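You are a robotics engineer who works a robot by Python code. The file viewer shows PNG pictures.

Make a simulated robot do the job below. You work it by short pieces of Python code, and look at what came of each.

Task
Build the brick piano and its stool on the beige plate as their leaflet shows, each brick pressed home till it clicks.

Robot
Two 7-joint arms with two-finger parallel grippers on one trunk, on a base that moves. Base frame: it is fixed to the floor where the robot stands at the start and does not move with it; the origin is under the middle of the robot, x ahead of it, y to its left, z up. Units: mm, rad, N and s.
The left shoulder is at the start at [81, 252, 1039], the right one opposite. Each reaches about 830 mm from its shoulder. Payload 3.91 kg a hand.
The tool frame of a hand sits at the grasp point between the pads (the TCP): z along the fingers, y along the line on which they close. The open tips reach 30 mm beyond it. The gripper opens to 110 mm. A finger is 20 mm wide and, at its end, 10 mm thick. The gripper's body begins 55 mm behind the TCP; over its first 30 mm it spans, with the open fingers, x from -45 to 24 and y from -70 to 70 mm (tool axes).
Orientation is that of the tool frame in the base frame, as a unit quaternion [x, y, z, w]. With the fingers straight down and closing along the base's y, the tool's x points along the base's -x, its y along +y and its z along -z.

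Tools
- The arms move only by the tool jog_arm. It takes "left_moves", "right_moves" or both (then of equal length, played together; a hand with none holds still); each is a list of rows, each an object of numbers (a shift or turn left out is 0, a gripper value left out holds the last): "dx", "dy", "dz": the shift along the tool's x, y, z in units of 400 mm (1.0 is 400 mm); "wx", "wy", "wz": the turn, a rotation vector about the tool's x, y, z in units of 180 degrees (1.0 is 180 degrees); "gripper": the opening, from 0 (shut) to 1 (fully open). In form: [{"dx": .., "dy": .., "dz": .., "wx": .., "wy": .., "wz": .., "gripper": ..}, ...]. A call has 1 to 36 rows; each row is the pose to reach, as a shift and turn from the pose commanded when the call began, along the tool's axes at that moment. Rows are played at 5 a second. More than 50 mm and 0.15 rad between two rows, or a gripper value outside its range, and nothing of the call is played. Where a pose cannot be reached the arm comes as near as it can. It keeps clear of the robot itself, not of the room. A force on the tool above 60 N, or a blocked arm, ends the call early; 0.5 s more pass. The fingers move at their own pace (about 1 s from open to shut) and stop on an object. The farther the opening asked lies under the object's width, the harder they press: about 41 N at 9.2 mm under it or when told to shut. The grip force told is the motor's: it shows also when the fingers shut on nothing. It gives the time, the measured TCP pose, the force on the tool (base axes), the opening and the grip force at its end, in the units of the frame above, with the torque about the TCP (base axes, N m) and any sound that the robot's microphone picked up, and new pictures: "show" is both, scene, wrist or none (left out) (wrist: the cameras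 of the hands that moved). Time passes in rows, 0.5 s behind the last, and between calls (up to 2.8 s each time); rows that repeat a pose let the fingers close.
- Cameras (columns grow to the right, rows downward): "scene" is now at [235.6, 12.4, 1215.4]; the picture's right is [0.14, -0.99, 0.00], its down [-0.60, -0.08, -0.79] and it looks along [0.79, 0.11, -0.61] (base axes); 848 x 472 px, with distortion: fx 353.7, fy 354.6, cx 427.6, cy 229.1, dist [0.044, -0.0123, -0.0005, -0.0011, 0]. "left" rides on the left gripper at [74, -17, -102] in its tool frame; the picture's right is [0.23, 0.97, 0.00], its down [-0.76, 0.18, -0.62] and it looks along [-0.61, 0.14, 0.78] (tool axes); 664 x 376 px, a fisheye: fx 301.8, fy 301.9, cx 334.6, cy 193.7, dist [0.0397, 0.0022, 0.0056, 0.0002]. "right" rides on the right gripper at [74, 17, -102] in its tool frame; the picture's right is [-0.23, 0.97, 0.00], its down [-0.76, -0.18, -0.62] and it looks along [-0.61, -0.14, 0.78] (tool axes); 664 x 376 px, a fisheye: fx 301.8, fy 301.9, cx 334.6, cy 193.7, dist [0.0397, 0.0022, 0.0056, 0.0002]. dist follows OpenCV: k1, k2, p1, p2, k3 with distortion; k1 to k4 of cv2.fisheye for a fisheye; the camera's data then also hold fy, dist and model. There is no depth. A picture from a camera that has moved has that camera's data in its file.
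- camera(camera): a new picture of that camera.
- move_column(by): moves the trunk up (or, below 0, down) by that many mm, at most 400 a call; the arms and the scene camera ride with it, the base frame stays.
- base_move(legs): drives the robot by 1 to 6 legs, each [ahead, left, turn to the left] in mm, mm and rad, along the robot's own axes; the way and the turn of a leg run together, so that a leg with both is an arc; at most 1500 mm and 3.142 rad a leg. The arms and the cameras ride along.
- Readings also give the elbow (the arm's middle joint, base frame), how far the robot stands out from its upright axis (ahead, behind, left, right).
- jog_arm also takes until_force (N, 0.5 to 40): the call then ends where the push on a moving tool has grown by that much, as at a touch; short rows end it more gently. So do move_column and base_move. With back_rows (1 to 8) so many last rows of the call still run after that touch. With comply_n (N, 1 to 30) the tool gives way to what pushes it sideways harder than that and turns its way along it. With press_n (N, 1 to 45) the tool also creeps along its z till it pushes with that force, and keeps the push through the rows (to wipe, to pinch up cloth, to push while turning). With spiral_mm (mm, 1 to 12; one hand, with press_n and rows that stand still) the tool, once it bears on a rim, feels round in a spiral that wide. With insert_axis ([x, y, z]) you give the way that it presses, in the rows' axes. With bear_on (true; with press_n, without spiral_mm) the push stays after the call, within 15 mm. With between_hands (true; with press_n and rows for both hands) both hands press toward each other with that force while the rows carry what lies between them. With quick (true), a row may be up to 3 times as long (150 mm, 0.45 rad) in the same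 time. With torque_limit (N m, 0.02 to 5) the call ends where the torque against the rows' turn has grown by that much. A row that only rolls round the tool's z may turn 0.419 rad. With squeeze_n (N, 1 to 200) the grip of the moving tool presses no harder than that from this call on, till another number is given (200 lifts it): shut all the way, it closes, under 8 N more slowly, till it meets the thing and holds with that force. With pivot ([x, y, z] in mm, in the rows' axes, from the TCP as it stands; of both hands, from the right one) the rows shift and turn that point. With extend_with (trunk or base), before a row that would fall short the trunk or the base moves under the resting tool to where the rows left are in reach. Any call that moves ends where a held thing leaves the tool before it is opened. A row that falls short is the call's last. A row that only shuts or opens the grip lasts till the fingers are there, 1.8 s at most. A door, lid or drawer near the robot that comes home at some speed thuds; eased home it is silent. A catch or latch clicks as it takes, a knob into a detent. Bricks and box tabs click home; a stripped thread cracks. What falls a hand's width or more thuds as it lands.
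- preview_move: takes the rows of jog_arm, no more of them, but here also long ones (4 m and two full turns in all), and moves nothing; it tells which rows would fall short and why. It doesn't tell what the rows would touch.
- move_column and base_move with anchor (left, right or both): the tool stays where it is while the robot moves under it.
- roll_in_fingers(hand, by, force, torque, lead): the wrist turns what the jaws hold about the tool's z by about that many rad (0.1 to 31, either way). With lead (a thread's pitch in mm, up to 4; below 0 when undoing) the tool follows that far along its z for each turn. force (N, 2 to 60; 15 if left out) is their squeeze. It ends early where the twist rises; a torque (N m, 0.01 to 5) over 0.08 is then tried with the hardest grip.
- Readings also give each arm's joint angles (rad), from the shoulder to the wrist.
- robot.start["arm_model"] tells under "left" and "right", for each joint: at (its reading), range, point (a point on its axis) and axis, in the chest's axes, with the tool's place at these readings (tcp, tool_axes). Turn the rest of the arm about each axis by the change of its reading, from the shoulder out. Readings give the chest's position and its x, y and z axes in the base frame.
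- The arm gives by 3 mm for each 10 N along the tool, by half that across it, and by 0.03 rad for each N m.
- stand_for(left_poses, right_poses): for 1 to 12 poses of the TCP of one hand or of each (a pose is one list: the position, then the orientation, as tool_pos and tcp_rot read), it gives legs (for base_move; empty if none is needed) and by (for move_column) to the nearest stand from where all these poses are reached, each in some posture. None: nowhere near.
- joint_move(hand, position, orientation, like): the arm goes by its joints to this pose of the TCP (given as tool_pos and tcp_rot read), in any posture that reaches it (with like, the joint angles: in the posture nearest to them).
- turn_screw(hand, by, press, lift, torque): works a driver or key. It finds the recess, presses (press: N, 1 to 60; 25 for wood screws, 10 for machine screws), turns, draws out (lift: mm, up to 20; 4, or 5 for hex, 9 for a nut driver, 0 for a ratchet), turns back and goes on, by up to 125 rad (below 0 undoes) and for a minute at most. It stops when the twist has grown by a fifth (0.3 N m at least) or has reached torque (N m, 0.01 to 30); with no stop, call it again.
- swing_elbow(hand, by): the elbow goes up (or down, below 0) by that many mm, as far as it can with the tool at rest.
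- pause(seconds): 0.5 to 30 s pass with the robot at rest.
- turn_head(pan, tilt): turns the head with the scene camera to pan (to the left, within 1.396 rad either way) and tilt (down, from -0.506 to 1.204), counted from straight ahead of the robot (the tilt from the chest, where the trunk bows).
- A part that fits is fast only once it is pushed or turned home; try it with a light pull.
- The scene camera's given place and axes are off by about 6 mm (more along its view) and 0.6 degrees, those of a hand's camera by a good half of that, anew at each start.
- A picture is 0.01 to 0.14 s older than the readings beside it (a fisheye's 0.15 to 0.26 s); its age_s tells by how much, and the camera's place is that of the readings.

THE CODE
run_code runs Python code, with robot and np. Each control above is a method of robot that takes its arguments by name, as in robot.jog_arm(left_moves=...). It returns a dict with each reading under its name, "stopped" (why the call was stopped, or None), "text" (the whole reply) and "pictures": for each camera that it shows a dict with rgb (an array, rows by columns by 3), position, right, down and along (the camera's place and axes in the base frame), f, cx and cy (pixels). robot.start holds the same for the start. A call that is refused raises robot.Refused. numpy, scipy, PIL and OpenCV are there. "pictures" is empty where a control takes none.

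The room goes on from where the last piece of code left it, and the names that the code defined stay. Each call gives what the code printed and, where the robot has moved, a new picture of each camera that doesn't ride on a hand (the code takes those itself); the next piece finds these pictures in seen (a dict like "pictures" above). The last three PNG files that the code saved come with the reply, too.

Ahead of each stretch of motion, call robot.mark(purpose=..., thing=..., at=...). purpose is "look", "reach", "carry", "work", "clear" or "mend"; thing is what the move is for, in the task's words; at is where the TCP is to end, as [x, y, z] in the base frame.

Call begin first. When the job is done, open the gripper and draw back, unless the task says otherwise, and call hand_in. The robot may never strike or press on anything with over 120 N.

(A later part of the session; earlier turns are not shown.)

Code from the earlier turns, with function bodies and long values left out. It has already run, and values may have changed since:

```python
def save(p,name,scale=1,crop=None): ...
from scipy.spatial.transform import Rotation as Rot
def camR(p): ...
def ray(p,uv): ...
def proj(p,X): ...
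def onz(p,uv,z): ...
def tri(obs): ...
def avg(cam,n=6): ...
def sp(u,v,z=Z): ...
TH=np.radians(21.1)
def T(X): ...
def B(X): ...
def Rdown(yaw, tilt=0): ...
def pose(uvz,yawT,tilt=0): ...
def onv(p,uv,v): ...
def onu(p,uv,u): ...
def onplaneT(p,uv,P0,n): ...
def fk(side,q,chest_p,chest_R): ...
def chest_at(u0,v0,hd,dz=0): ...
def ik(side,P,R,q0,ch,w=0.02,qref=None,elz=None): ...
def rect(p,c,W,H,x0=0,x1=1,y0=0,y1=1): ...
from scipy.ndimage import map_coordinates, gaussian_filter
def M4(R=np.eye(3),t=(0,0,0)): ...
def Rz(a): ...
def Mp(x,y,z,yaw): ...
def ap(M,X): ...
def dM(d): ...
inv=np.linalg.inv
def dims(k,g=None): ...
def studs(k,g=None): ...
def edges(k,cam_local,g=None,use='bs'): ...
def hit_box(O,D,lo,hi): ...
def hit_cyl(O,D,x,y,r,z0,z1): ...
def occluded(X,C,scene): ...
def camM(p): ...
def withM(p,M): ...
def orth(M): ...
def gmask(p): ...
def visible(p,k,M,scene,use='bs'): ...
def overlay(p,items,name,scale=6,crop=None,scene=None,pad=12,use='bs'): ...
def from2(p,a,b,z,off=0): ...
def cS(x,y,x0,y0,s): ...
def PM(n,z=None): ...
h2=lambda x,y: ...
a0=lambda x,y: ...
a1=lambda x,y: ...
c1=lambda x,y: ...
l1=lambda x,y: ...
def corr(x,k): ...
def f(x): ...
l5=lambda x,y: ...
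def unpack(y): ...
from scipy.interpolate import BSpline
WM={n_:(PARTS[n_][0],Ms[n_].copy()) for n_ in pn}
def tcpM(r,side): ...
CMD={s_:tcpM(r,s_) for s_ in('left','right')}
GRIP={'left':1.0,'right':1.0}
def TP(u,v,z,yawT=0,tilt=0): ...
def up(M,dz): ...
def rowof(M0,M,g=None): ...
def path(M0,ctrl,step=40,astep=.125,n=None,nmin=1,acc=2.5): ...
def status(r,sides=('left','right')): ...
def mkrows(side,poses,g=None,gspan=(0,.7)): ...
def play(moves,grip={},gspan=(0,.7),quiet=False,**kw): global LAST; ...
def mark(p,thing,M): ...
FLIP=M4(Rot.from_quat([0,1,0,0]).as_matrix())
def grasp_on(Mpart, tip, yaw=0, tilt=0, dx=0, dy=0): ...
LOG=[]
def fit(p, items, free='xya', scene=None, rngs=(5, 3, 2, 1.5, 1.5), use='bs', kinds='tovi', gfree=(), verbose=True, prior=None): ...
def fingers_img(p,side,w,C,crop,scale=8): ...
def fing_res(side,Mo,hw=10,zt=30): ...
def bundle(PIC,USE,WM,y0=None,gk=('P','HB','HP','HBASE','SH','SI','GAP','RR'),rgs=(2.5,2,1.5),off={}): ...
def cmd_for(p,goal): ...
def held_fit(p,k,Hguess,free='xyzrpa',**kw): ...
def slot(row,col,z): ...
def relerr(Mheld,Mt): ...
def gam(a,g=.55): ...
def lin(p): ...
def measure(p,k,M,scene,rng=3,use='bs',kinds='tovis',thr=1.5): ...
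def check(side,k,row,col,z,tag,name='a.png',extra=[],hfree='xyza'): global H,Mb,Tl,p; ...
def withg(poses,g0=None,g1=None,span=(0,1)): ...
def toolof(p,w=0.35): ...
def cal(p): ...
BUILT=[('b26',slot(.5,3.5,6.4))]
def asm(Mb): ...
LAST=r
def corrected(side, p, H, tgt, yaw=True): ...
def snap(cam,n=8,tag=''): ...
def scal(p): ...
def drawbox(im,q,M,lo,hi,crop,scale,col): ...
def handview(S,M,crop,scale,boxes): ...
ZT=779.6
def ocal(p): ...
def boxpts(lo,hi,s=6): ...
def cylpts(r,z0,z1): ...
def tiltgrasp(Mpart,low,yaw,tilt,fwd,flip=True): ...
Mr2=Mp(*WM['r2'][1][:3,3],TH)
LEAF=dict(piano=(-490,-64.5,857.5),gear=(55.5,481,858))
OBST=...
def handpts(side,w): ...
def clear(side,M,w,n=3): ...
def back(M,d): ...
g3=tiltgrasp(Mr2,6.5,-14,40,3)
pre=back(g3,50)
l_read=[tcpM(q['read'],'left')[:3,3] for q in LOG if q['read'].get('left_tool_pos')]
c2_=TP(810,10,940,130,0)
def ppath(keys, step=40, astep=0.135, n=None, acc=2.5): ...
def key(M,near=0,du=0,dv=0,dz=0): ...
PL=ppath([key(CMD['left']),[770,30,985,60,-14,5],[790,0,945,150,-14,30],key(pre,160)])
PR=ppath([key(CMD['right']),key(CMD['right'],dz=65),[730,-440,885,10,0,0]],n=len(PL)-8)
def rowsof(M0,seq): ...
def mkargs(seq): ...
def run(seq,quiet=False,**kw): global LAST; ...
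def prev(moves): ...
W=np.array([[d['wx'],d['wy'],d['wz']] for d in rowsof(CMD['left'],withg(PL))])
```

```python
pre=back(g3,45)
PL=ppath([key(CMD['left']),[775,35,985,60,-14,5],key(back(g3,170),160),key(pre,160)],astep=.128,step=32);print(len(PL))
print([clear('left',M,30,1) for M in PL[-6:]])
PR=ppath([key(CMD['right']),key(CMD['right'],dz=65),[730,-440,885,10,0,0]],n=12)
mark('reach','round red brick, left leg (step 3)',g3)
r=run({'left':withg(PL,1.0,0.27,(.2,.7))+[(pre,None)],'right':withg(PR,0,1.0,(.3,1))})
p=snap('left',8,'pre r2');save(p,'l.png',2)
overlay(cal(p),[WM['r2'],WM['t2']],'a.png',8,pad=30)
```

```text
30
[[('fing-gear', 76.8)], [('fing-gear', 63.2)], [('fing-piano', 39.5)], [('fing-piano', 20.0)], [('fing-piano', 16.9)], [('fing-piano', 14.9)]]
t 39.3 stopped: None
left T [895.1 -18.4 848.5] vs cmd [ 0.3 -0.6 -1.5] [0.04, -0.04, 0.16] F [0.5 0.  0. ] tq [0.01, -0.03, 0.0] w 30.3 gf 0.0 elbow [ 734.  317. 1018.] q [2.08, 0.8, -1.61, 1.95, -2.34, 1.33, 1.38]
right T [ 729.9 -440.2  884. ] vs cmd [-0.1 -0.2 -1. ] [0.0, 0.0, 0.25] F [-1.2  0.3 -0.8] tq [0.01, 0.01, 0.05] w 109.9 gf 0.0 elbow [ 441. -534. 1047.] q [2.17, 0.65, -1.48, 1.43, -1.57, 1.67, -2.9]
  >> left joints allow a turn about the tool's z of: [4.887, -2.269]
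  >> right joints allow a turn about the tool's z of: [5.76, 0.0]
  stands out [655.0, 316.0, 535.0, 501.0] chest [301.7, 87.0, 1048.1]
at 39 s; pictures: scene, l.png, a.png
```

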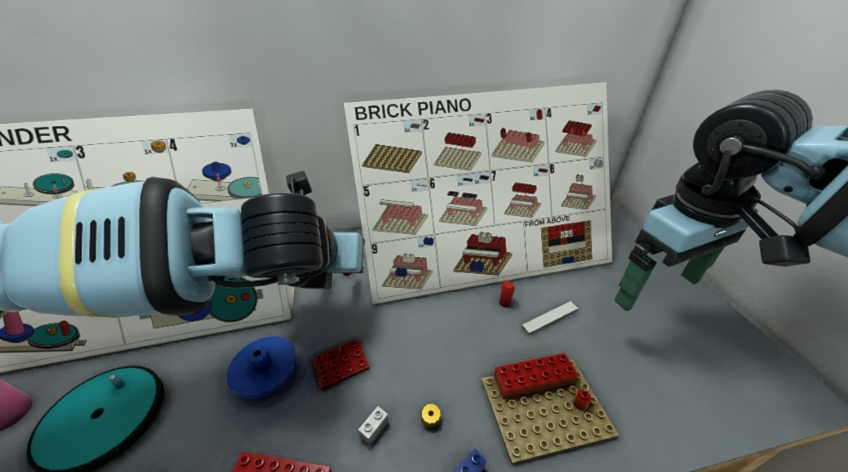

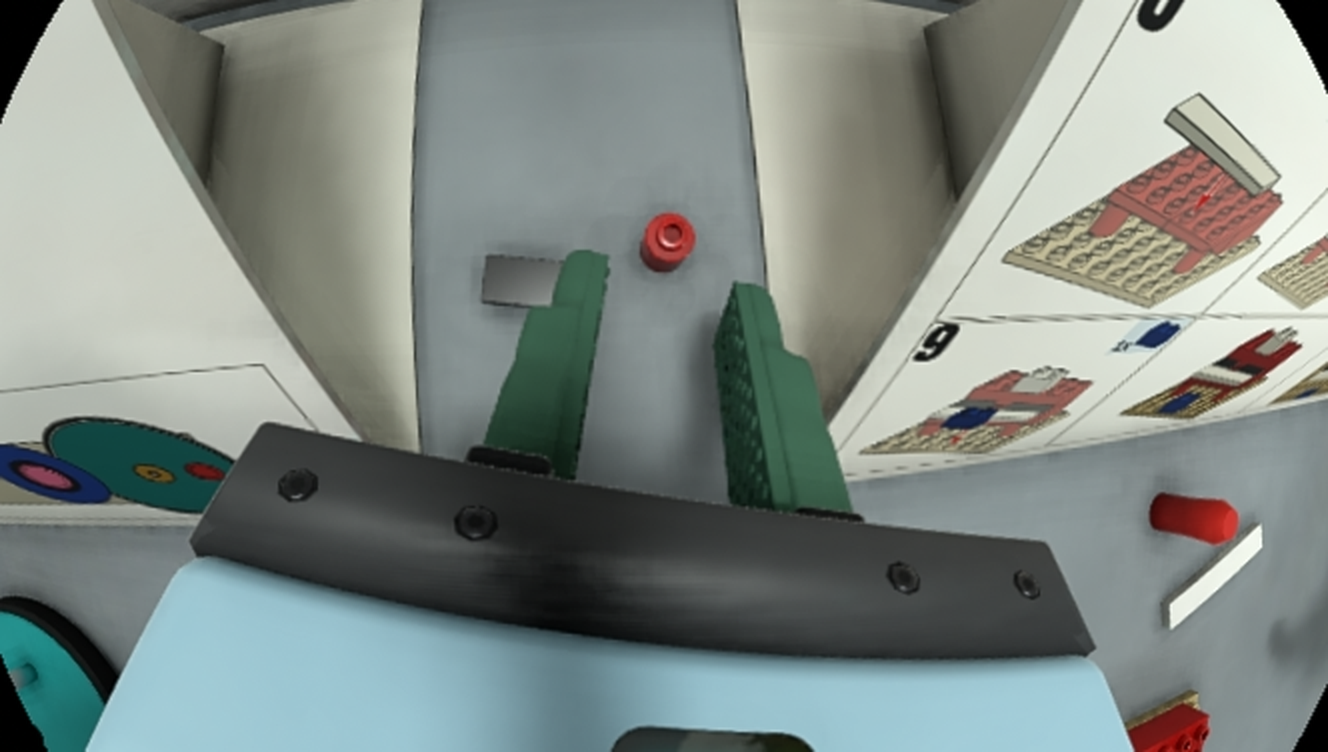

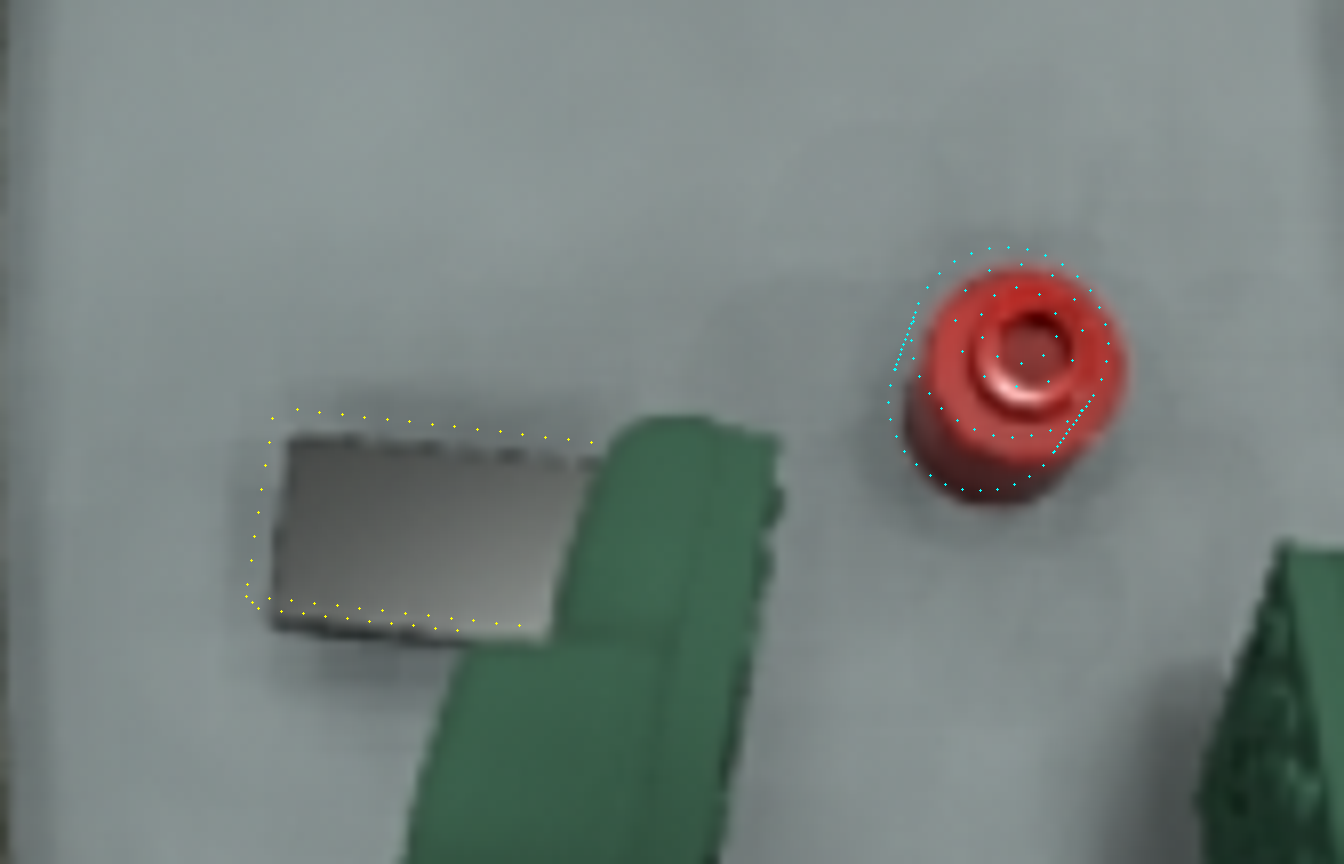

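```python
pc=cal(p)
Mr2=fit(pc,[('rnd',Mr2)],'xy',rngs=(5,3,2,1.5));print(T(Mr2[:3,3]));fit(pc,[('rnd',Mr2)],'xyz',rngs=(2,1.5,1.5))
M=fit(pc,[WM['t2']],'xya',rngs=(5,3,2,1.5));WM['t2']=('t2',M);print('t2',T(M[:3,3]),np.degrees(np.arctan2(M[1,0],M[0,0])-TH))
print('gear foot',T(onz(pc,[h2(420,20),h2(413,230),h2(420,440)],ZT+1.5)),'piano foot',T(onz(pc,[h2(738,20),h2(757,170),h2(767,300)],ZT+1.5)))
nL=np.array([.866,0,-.5])
print('gear board edge',onplaneT(pc,[h2(100,20),h2(207,195),h2(355,430)],np.array([858,0,ZT+1]),nL),'piano board edge',onplaneT(pc,[h2(1075,10),h2(960,220),h2(830,425)],np.array([858,0,ZT+1]),nL))
g3t=tiltgrasp(Mr2,6.5,-14,40,3);print(clear('left',g3t,27))
g3=cmd_for(p,g3t)
r=run({'left':withg(path(CMD['left'],[back(g3,15),g3],step=14),0.27,0.24,(0,.5))+[(g3,None),(g3,0)]})
p=snap('left',8,'grip r2');save(p,'l.png',2)
pc=cal(p);Mr2=fit(pc,[('rnd',Mr2)],'xy',rngs=(4,3,2,1.5));fit(pc,[('rnd',Mr2)],'xyz',rngs=(2,1.5,1.5));H=inv(toolof(p))@Mr2;print(H[:3,3],(inv(g3t)@Mr2)[:3,3])
overlay(pc,[('rnd',Mr2)],'a.png',12,pad=25)
```

```text
fit d [-1.68, -1.12, 0.0] [0.0, 0.0, 0.0] n 84 med 0.19 {}
[937.  -29.8 779.6]
fit d [-0.38, 0.27, 1.57] [0.0, 0.0, 0.0] n 85 med 0.15 {}
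fit d [-1.38, -1.61, 0.0] [0.0, 0.0, 1.57] n 41 med 0.18 {}
t2 [927.9  13.8 779.6] -8.76959442970383
gear foot [[1032.9   54.3  781.1]
 [ 949.4   53.6  781.1]
 [ 879.6   54.1  781.1]] piano foot [[1029.4  -65.5  781.1]
 [ 965.6  -65.7  781.1]
 [ 918.5  -64.7  781.1]]
gear board edge [[939.6  59.3 922. ]
 [924.1  57.  895.1]
 [885.4  58.3 828.1]] piano board edge [[939.8 -70.8 922.3]
 [917.6 -71.  883.8]
 [876.4 -71.  812.4]]
[('fing-piano', 8.2), ('body-piano', 14.4), ('body-gear', 15.3)]
t 41.3 stopped: None
left T [921.4 -26.6 815.7] vs cmd [ 0.5 -0.6 -0. ] [0.04, -0.04, 0.24] F [ 0.   0.  -0.4] tq [-0.01, -0.01, 0.03] w 14.3 gf 41.2 elbow [734. 302. 999.] q [2.02, 0.76, -1.62, 1.82, -2.39, 1.25, 1.35]
  >> left joints allow a turn about the tool's z of: [4.887, -2.269]
  stands out [661.0, 316.0, 525.0, 501.0] chest [301.6, 87.0, 1048.1]
fit d [-0.7, 0.54, 0.0] [0.0, 0.0, 0.0] n 54 med 0.25 {}
fit d [0.03, -0.05, -0.29] [0.0, 0.0, 0.0] n 54 med 0.25 {}
[-11.3  -0.1  37.6] [-11.2  -0.4  37.5]
at 41 s; pictures: scene, l.png, a.png
```

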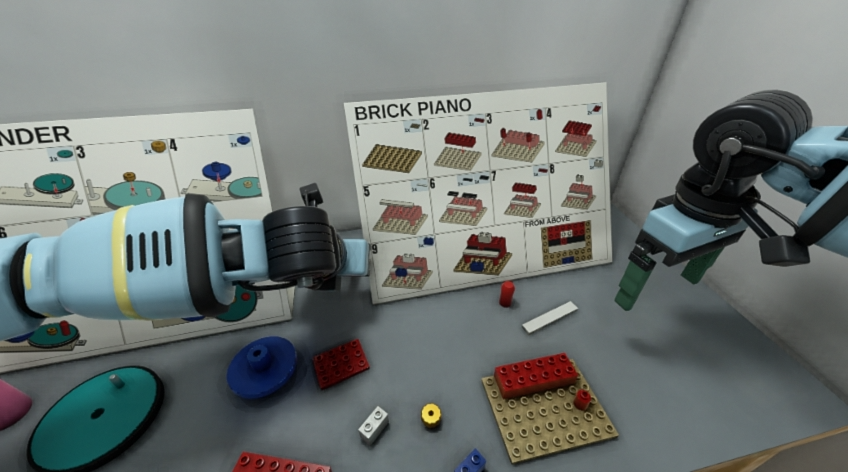

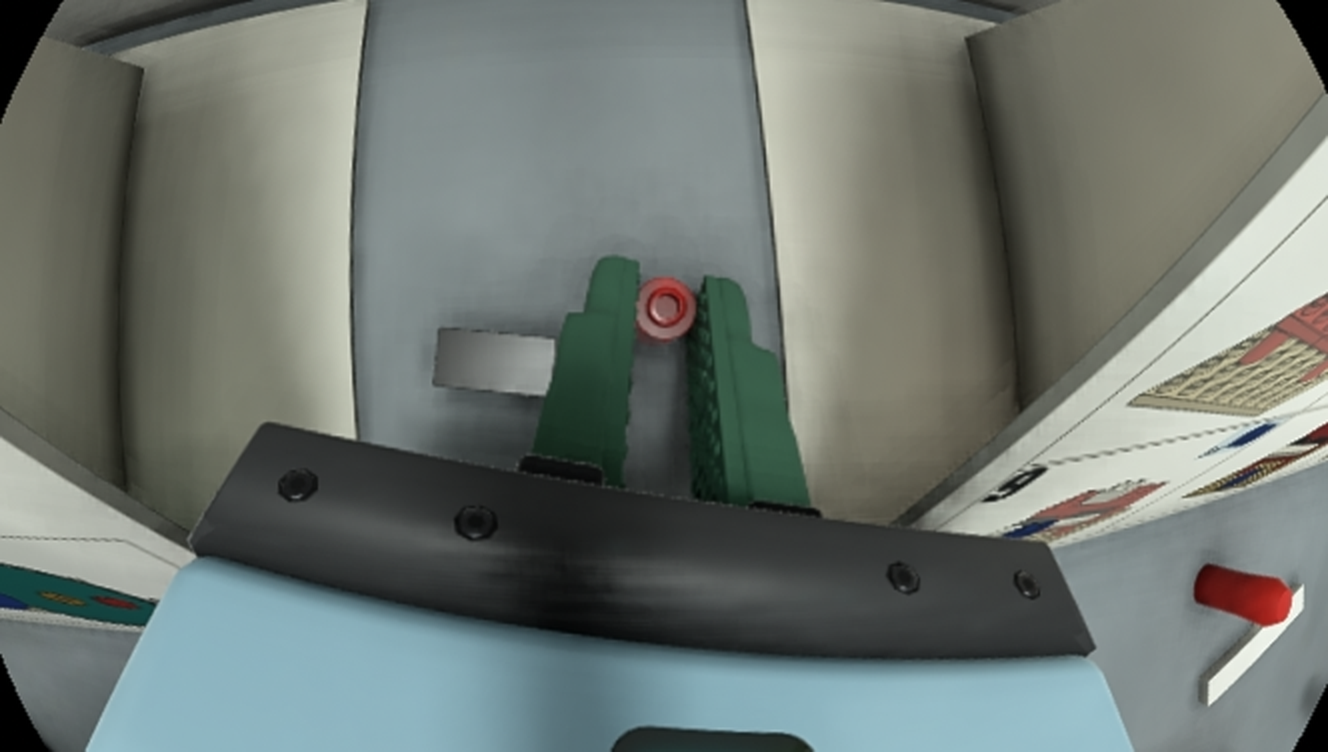

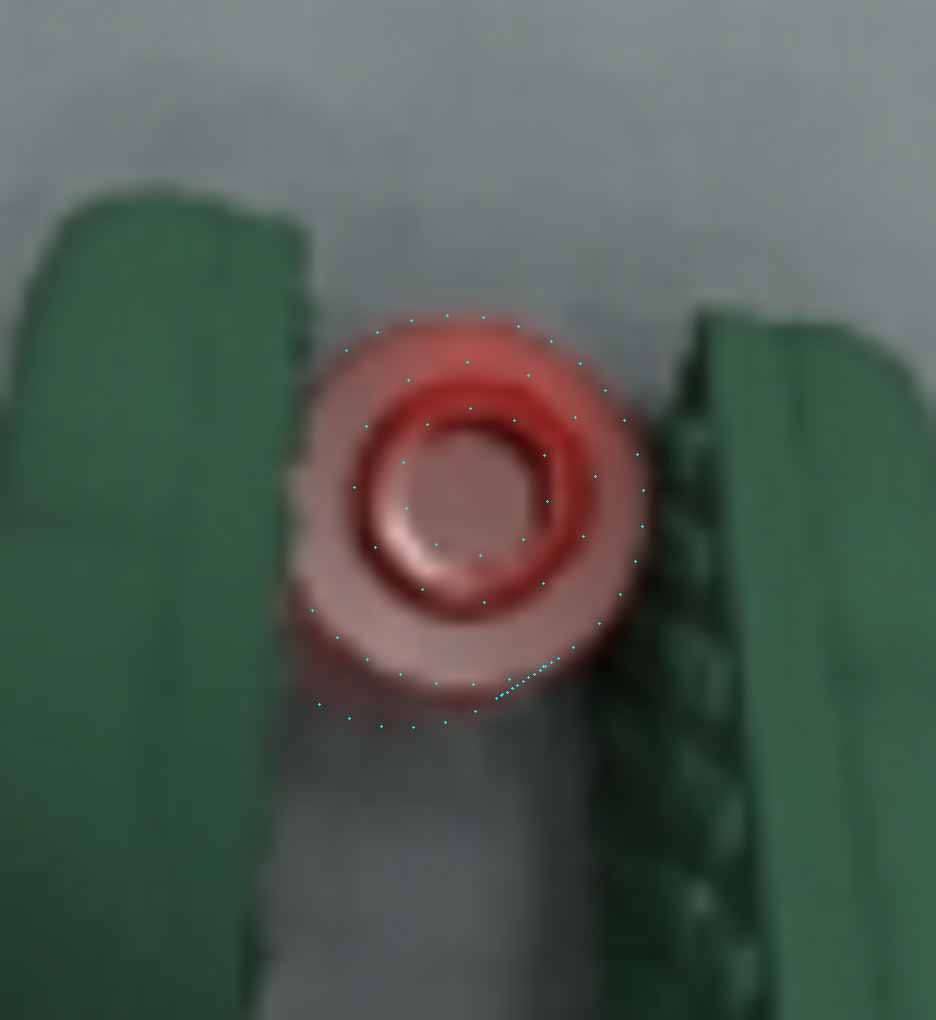

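```python
Mh=fit(pc,[('rnd',Mr2)],'xyrp',rngs=(2,1.5,1.5))
yawP=-28
tgt=WM['base'][1]@slot(3,1,6.4);tg2=Mp(*tgt[:3,3],TH+np.radians(yawP+14))
goal=cmd_for(p,tg2@inv(H));hov=up(goal,12)
P=ppath([key(CMD['left'],166),key(back(CMD['left'],60),166,dz=5),key(goal,166,du=60,dv=90,dz=80),key(goal,166,dz=50),key(hov,166)],step=36)
for M in P: print(T(M[:3,3]),clear('left',M,15,2))
prev({'left':P})
mark('carry','round red brick, left leg (step 3)',goal)
r=run({'left':withg(P)+[(hov,None)]})
p=snap('left',8,'hover leg2');save(p,'l.png',2);Tl=toolof(p)
overlay(cal(p),asm(WM['base'][1])+[('rnd',Tl@H)],'a.png',6)
```

```text
fit d [1.66, 0.7, 0.0] [2.24, -4.99, 0.0] n 50 med 0.16 {}
[912.4 -24.7 826. ] [('fing-piano', 15.2), ('body-gear', 20.6)]
[892.5 -25.8 843.9] [('fing-piano', 14.1), ('body-gear', 38.5)]
[864.4 -32.7 860.7] [('fing-piano', 11.1), ('body-gear', 69.5)]
[835.  -43.6 872.5] [('fing-piano', 37.8), ('body-bhub', 82.6)]
[805.3 -56.9 880.8] [('fing-piano', 62.2), ('body-bhub', 92.8)]
[775.9 -71.9 886.6] [('fing-piano', 88.6), ('fing-bgear', 105.4)]
[746.9 -88.2 890.9] [('fing-yel', 93.1), ('fing-piano', 115.7)]
[ 718.7 -106.2  893.6] [('fing-yel', 77.8), ('conn-yel', 120.1)]
[ 692.2 -126.7  893.8] [('fing-yel', 71.3), ('conn-yel', 123.8)]
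[ 668.8 -150.3  890. ] [('fing-yel', 65.7), ('body-yel', 122.2)]
[ 650.6 -176.6  879.9] [('fing-yel', 64.6), ('body-yel', 113.3)]
[ 636.1 -198.3  859.5] [('fing-yel', 67.9), ('body-yel', 97.9)]
[ 632.2 -204.3  840.9] [('fing-yel', 67.4), ('conn-table', 81.5)]
[ 631.9 -204.7  834.3] [('fing-yel', 64.8), ('conn-table', 74.8)]
14 rows; every row is in reach
t 44.5 stopped: None
left T [ 631.6 -205.8  834.5] vs cmd [-0.3 -1.1  0.2] [0.12, 0.05, -0.06] F [0.  0.1 0.5] tq [-0.02, 0.01, 0.0] w 14.3 gf 40.9 elbow [ 726.   79. 1014.] q [2.09, 0.08, -1.72, 2.1, -2.36, 1.71, 1.9]
  >> left joints allow a turn about the tool's z of: [3.142, -1.571]
  stands out [654.0, 315.0, 319.0, 500.0] chest [300.9, 86.6, 1050.4]
at 44 s; pictures: scene, l.png, a.png
```

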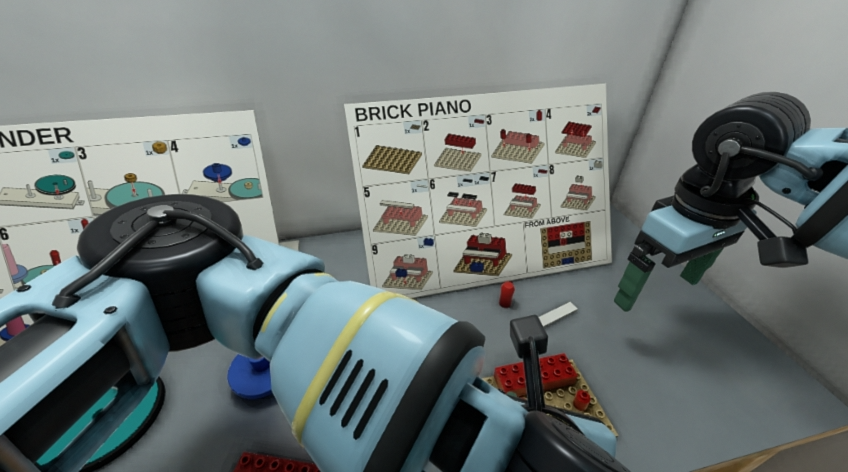

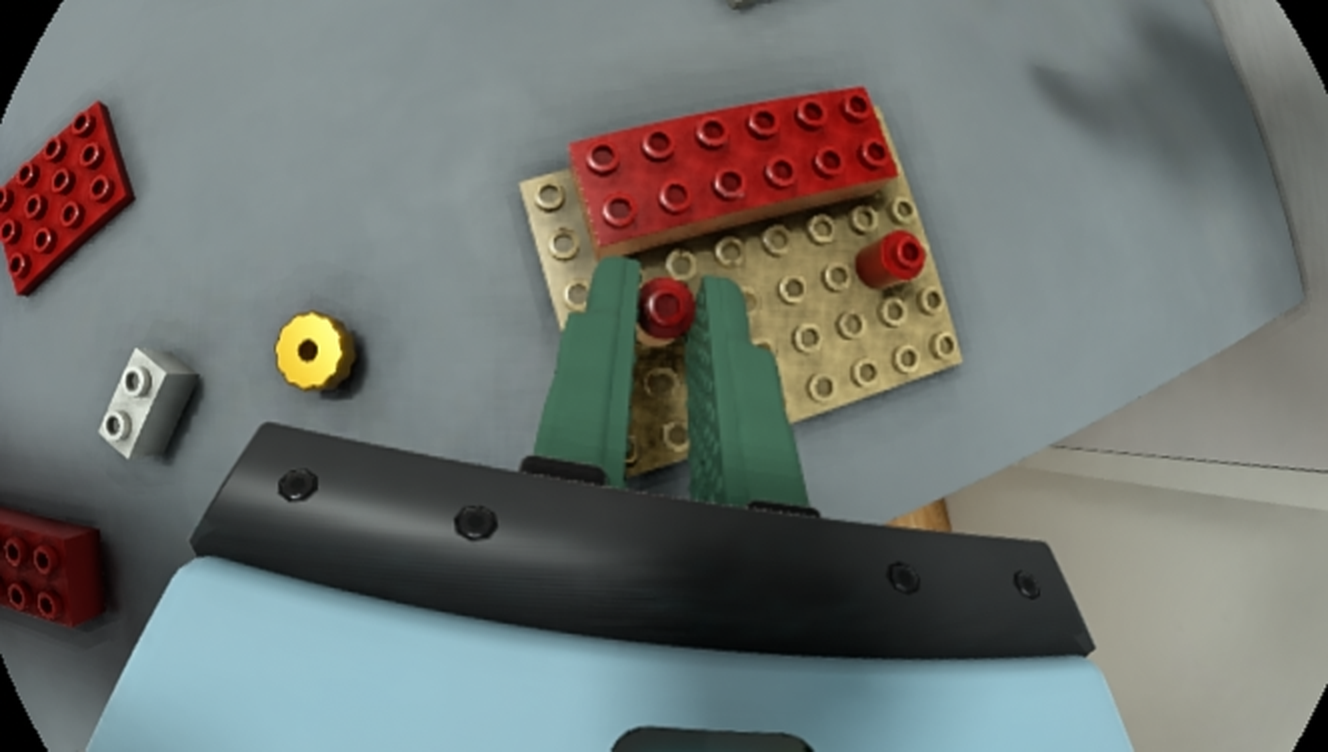

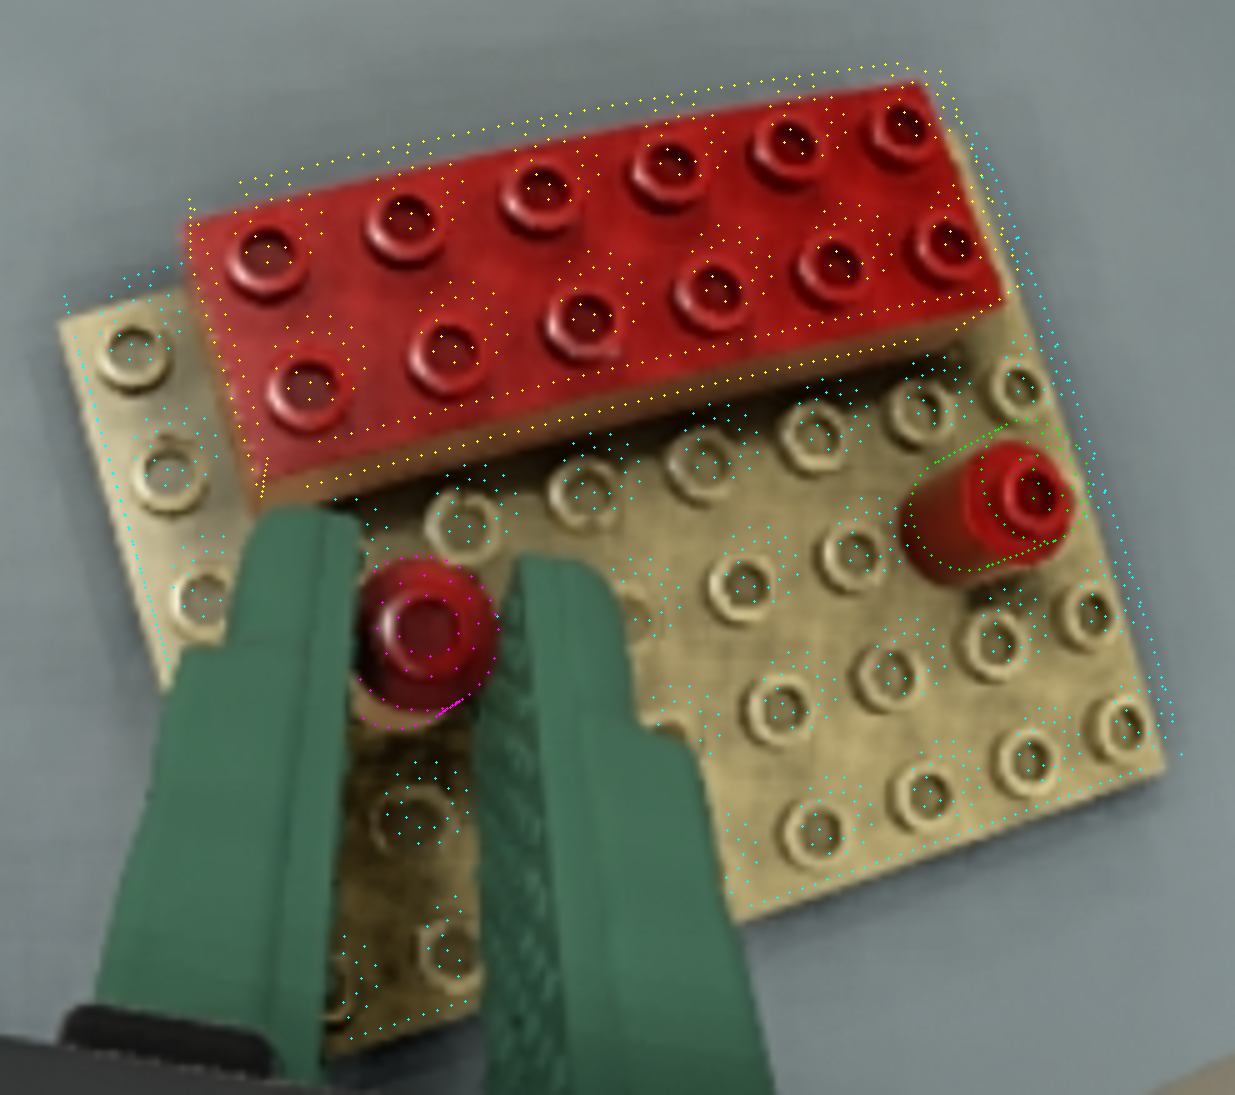

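```python
def coarse(p,items,scene=None,R=5,Rz_=2,st_=.75):
    M0=items[0][1];X=[];Tn=[]
    for k,M in items:
        P,t,K,ok=visible(p,k,M,items+(scene or []));ok&=np.isin(K,list('toiv'));X.append(ap(M,P[ok]));Tn.append(t[ok]@M[:3,:3].T)
    X=np.vstack(X);Tn=np.vstack(Tn);uv=proj(p,X);t=proj(p,X+.3*Tn)-uv;t/=np.linalg.norm(t,axis=1,keepdims=True)+1e-9;nn=np.c_[-t[:,1],t[:,0]]
    a=255*(p['rgb'].astype(float)/255)**.7;gx=gaussian_filter(a,(.9,.9,0),order=(0,1,0));gy=gaussian_filter(a,(.9,.9,0),order=(1,0,0))
    J=[map_coordinates,np.sum(gx*gx,-1),np.sum(gx*gy,-1),np.sum(gy*gy,-1)];D=[proj(p,X+e)-uv for e in np.eye(3)];best=(-1,None)
    for dz in (np.arange(-Rz_,Rz_+.1,2) if Rz_ else [0]):
        for dx in np.arange(-R,R+.01,st_):
            for dy in np.arange(-R,R+.01,st_):
                q=uv+dx*D[0]+dy*D[1]+dz*D[2];c=[map_coordinates(j,[q[:,1],q[:,0]],order=1) for j in J[1:]]
                s=np.minimum(np.sqrt(np.maximum(c[0]*nn[:,0]**2+2*c[1]*nn[:,0]*nn[:,1]+c[2]*nn[:,1]**2,0)),14).sum()
                if s>best[0]: best=(s,(dx,dy,dz))
    return M4(t=best[1])@M0
def fitasm(p,scene=None,Mb0=None,free='xyza'):
    pc=cal(p);M=coarse(pc,asm(WM['base'][1] if Mb0 is None else Mb0),scene);M=fit(pc,asm(M),free,scene=scene,rngs=(2.5,2,1.5,1.5));print(' base at',T(M[:3,3]),round(np.degrees(np.arctan2(M[1,0],M[0,0])-TH),2));return M
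Mb=fitasm(p,[('rnd',Tl@H)]);Mb6=fit(cal(p),asm(Mb),'xyzrpa',scene=[('rnd',Tl@H)],rngs=(2,1.5,1.5))
for fr,kd in(('xy','tovi'),('xy','t'),('xy','i'),('xyrp','tovi')):
    Mh=fit(cal(p),[('rnd',Tl@H)],fr,rngs=(2,1.5,1.5),kinds=kd);relerr(Mh,Mb@slot(3,1,6.4));relerr(Mh,Mb6@slot(3,1,6.4))
fit(cal(p),[('rnd',Mb6@slot(3,6,6.4))],'z',rngs=(2,1.5,1.5))
overlay(cal(p),asm(Mb6)+[('rnd',Tl@H)],'a.png',6);save(gam(overlay(cal(p),[('rnd',Tl@H)],None,16,pad=12),.7),'b.png')
```

```text
fit d [0.46, -0.36, -0.83] [0.0, 0.0, 0.11] n 762 med 0.18 {}
 base at [ 651.4 -249.8  776.8] -0.75
fit d [0.06, -0.02, -0.06] [-0.24, -0.24, -0.01] n 764 med 0.18 {}
fit d [-0.24, 0.1, 0.0] [0.0, 0.0, 0.0] n 51 med 0.39 {}
 held vs slot [1.68, -1.63, 15.26] [-0.01, -0.02, -13.17]
 held vs slot [1.71, -1.7, 15.51] [0.19, 0.25, -13.16]
fit d [-0.23, 0.1, 0.0] [0.0, 0.0, 0.0] n 23 med 0.36 {}
 held vs slot [1.69, -1.63, 15.26] [-0.01, -0.02, -13.17]
 held vs slot [1.72, -1.71, 15.51] [0.19, 0.25, -13.16]
fit d [-0.27, 0.33, 0.0] [0.0, 0.0, 0.0] n 12 med 0.19 {}
 held vs slot [1.71, -1.4, 15.26] [-0.01, -0.02, -13.17]
 held vs slot [1.74, -1.47, 15.51] [0.19, 0.25, -13.16]
fit d [-0.34, -0.5, 0.0] [-2.0, 0.43, 0.0] n 56 med 0.28 {}
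 held vs slot [1.46, -2.2, 15.26] [-1.95, 0.64, -13.17]
 held vs slot [1.48, -2.27, 15.51] [-1.75, 0.91, -13.16]
fit d [0.0, 0.0, 0.01] [0.0, 0.0, 0.0] n 78 med 0.28 {}
at 44 s; pictures: a.png, b.png
```

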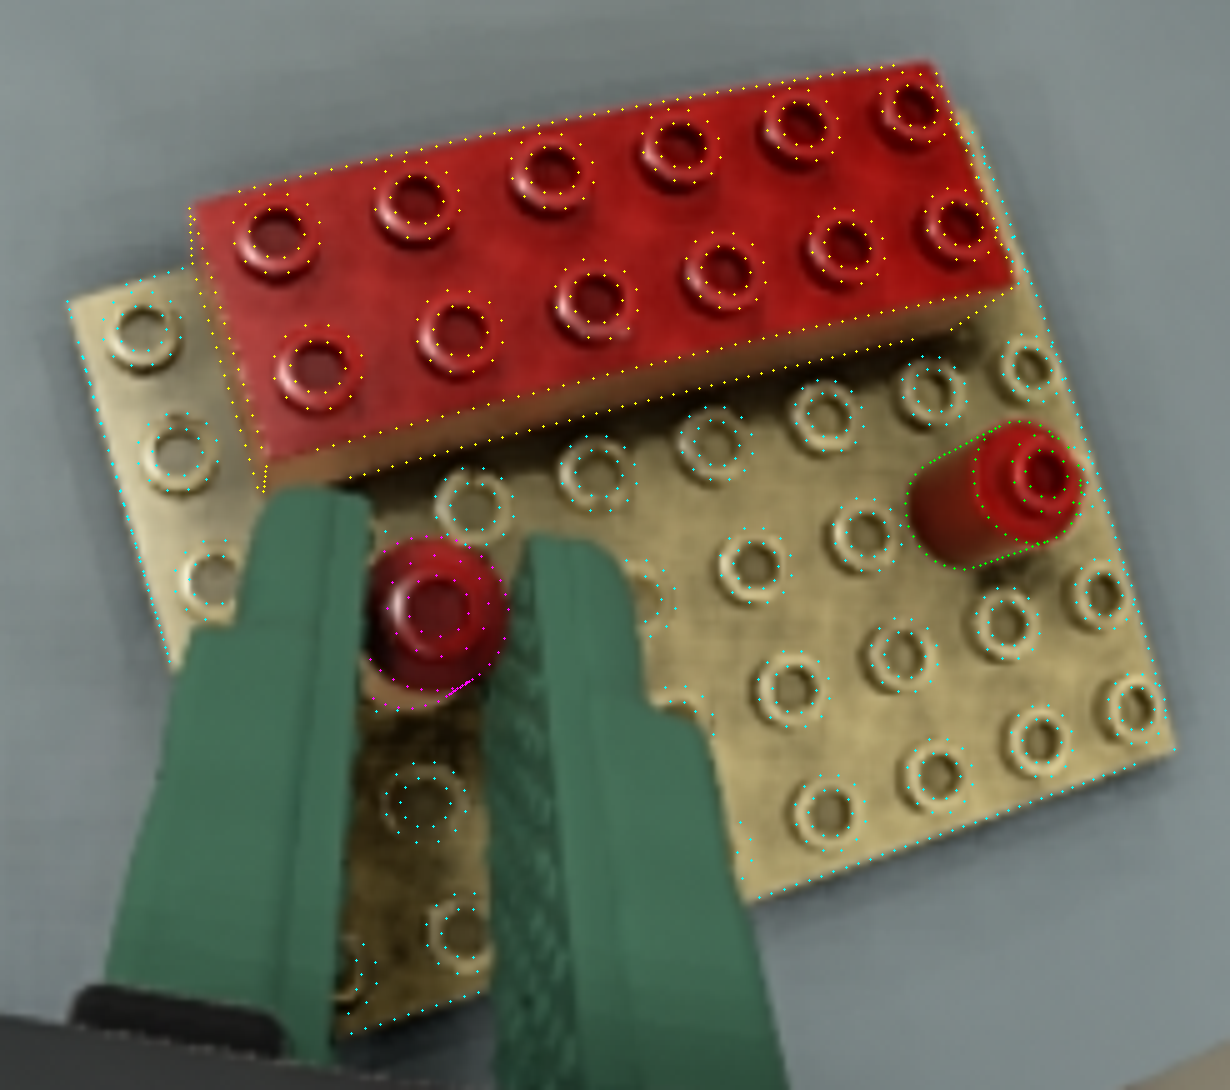

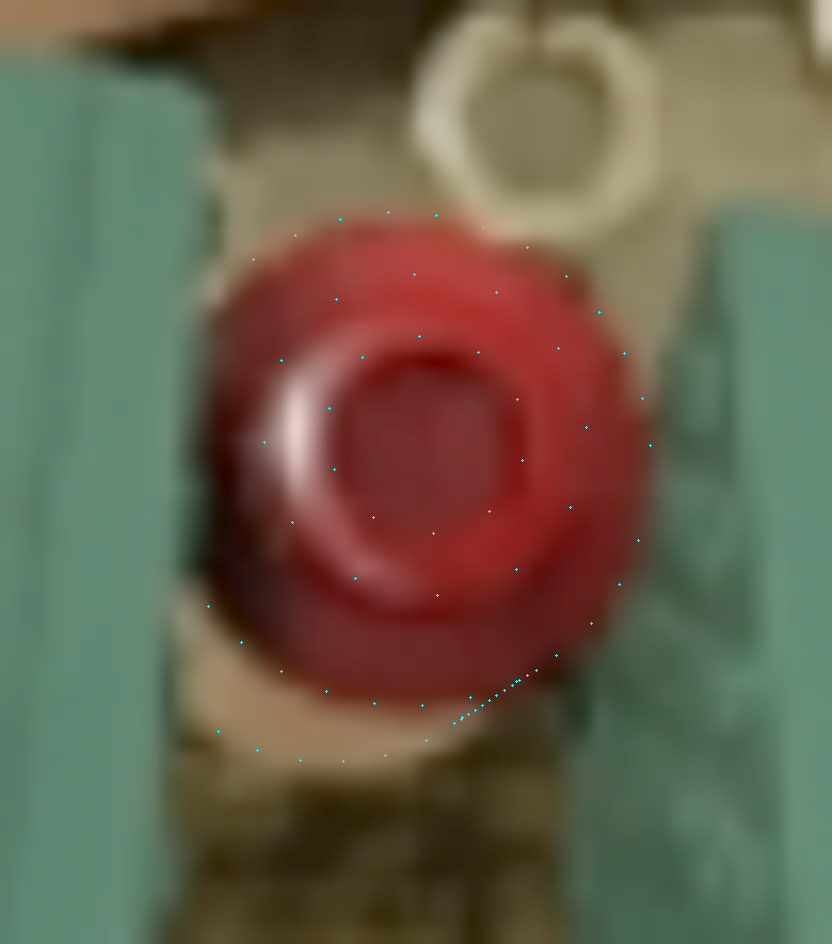

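```python
Mh=Tl@H;Mh[2,3]-=2.3;Mh=fit(cal(p),[('rnd',Mh)],'xy',rngs=(2,1.5,1.5));H=inv(Tl)@Mh;print(H[:3,3])
E=relerr(Mh,Mb@slot(3,1,6.4));goal=corrected('left',p,H,Mb@slot(3,1,6.4),yaw=False)
r=run({'left':withg(path(CMD['left'],[up(goal,5.5)],n=2))},quiet=True)
mark('work','round red brick, left leg (step 3)',goal)
def downaxis(side): return [float(v) for v in CMD[side][:3,:3].T@[0,0,-1]]
r=run({'left':[(CMD['left'],None)]*6},press_n=14,insert_axis=downaxis('left'))
CMD['left']=goal.copy()
p=snap('left',8,'leg2 pressed');Tl=toolof(p)
Mb=fitasm(p,[('rnd',Tl@H)],Mb);relerr(Tl@H,Mb@slot(3,1,6.4));Mh=fit(cal(p),[('rnd',Tl@H)],'xy',rngs=(2,1.5,1.5));overlay(cal(p),asm(Mb)+[('rnd',Mb@slot(3,1,6.4))],'a.png',6)
```

```text
fit d [0.12, -0.02, 0.0] [0.0, 0.0, 0.0] n 52 med 0.38 {}
[-12.7  -0.1  39.4]
 held vs slot [2.01, -1.83, 12.96] [-0.01, -0.02, -13.17]
t 46.5 stopped: None
left T [ 629.6 -203.8  822.6] vs cmd [-0.3 -1.  -4.2] [0.08, 0.67, -0.19] F [ 0.8  0.5 13.6] tq [0.03, -0.19, 0.01] w 14.3 gf 40.9 elbow [ 726.   81. 1011.] q [2.07, 0.08, -1.76, 2.1, -2.4, 1.7, 1.92]
  >> left joints allow a turn about the tool's z of: [2.793, -1.571]
  >> heard: click
  stands out [654.0, 316.0, 320.0, 500.0] chest [299.9, 87.7, 1051.6]
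fit d [-0.25, 0.08, -0.17] [0.0, 0.0, -0.01] n 777 med 0.16 {}
 base at [ 651.2 -250.3  778.6] -0.76
 held vs slot [0.24, -0.07, -1.67] [-0.14, -0.26, -13.14]
fit d [0.0, -0.1, 0.0] [0.0, 0.0, 0.0] n 52 med 0.42 {}
at 47 s; pictures: scene, a.png
```

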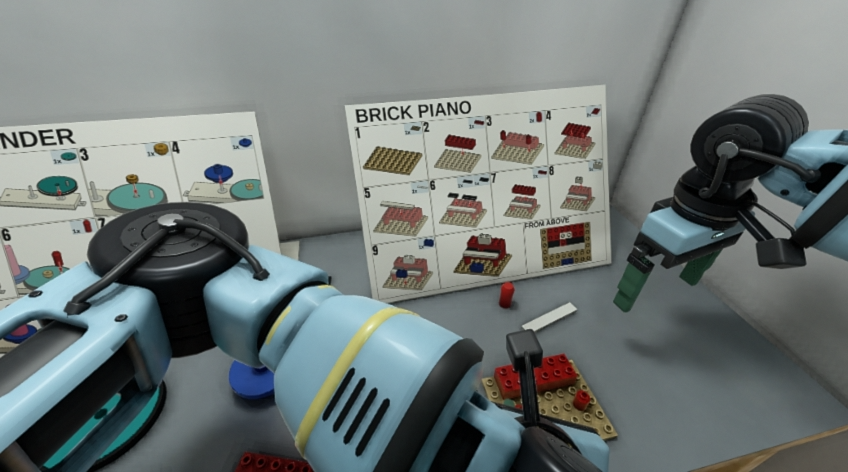

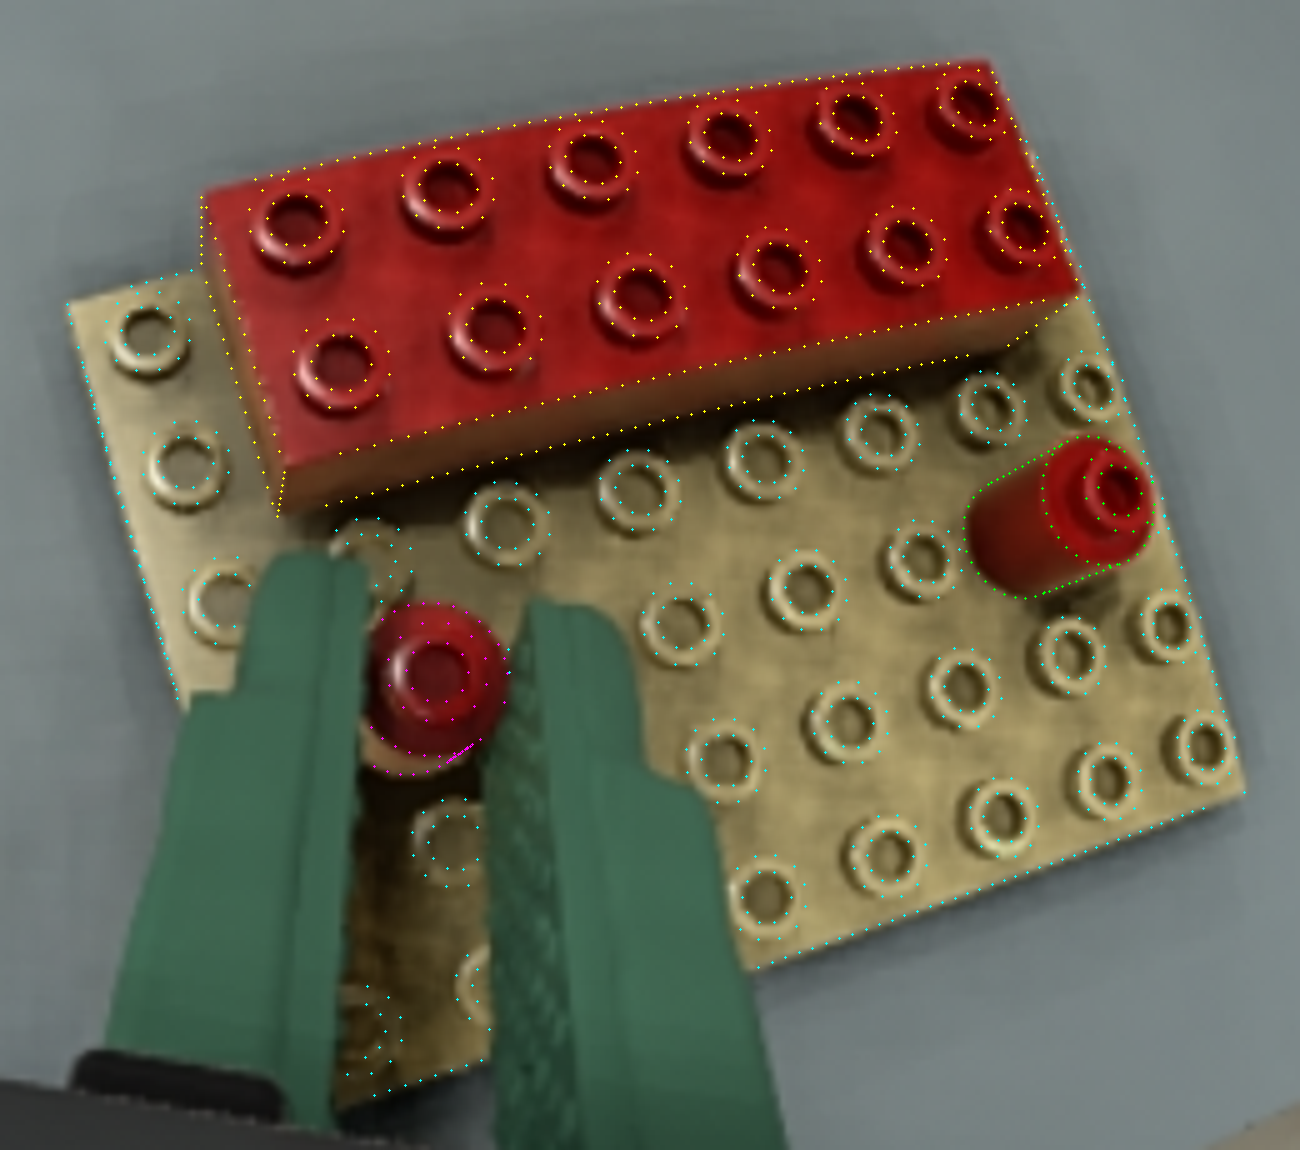

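```python
BUILT.append(('rnd',slot(3,1,6.4)));WM['base']=('base',Mp(*Mb[:2,3],ZT,np.arctan2(Mb[1,0],Mb[0,0])))
CMD['left'][2,3]=822.0-13.6/2.6
U=up(CMD['left'],4.2)
g4=grasp_on(WM['p34a'][1],1.0,-90);h4=up(g4,30);print(key(g4,166))
P=ppath([key(U,152),key(U,152,dz=55,du=-15,dv=8),key(h4,190,dz=75,du=-30,dv=-50),key(h4,190)],step=36)
for M in P: print(T(M[:3,3]),clear('left',M,74,2))
print(clear('left',g4,72));prev({'left':P})
mark('clear','round red brick, left leg (step 3)',up(U,40))
r=run({'left':[(U,None),(U,0.2)]},quiet=True)
mark('reach','red 3x4 plate (step 4)',g4)
r=run({'left':withg(P,0.2,0.67,(.3,.8))+[(h4,None)]*2})
p=snap('left',8,'hover p34a');save(p,'l.png',2)
overlay(cal(p),[WM['p34a']],'a.png',6,pad=30)
```

```text
[np.float64(768.621448352045), np.float64(-12.527464327912554), np.float64(810.6), np.float64(193.64414162479812), np.float64(0.0), np.float64(8.537736462515939e-07)]
[ 627.4 -199.9  834.1] [('fing-yel', 34.9), ('conn-table', 75.0)]
[ 629.8 -188.   858.2] [('fing-yel', 37.1), ('body-yel', 101.2)]
[ 641.9 -169.2  876.6] [('fing-yel', 45.7), ('body-yel', 117.6)]
[ 656.2 -151.6  887. ] [('fing-yel', 54.2), ('body-yel', 129.3)]
[ 671.4 -134.5  893.9] [('fing-yel', 61.4), ('body-yel', 138.9)]
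[ 687.3 -117.2  898.5] [('fing-yel', 70.3), ('fing-bgear', 134.7)]
[704.6 -97.9 899.8] [('fing-yel', 79.2), ('fing-bgear', 114.0)]
[724.1 -74.7 895.3] [('fing-yel', 79.8), ('fing-bgear', 88.7)]
[743.4 -50.  881.8] [('fing-bgear', 58.8), ('fing-bhub', 75.5)]
[758.9 -27.9 861. ] [('fing-bgear', 27.3), ('fing-bhub', 46.4)]
[766.4 -16.2 845.9] [('fing-bgear', 8.4), ('fing-bhub', 31.5)]
[768.6 -12.5 840.6] [('fing-bgear', 3.0), ('fing-bhub', 25.7)]
[('fing-bgear', -2.0), ('fing-bhub', 25.3), ('body-bhub', 40.7)]
12 rows; every row is in reach
t 50.1 stopped: None
left T [768.3 -13.2 839.5] vs cmd [-0.3 -0.6 -1.1] [0.14, -0.08, 0.19] F [ 0.3  0.7 -0.5] tq [0.0, 0.0, -0.02] w 74.4 gf 0.1 elbow [736. 289. 988.] q [1.92, 0.72, -1.32, 1.94, -1.7, 1.72, 1.79]
  >> left joints allow a turn about the tool's z of: [4.712, -1.222]
  stands out [655.0, 315.0, 518.0, 500.0] chest [301.5, 86.9, 1051.8]
at 50 s; pictures: scene, l.png, a.png
```

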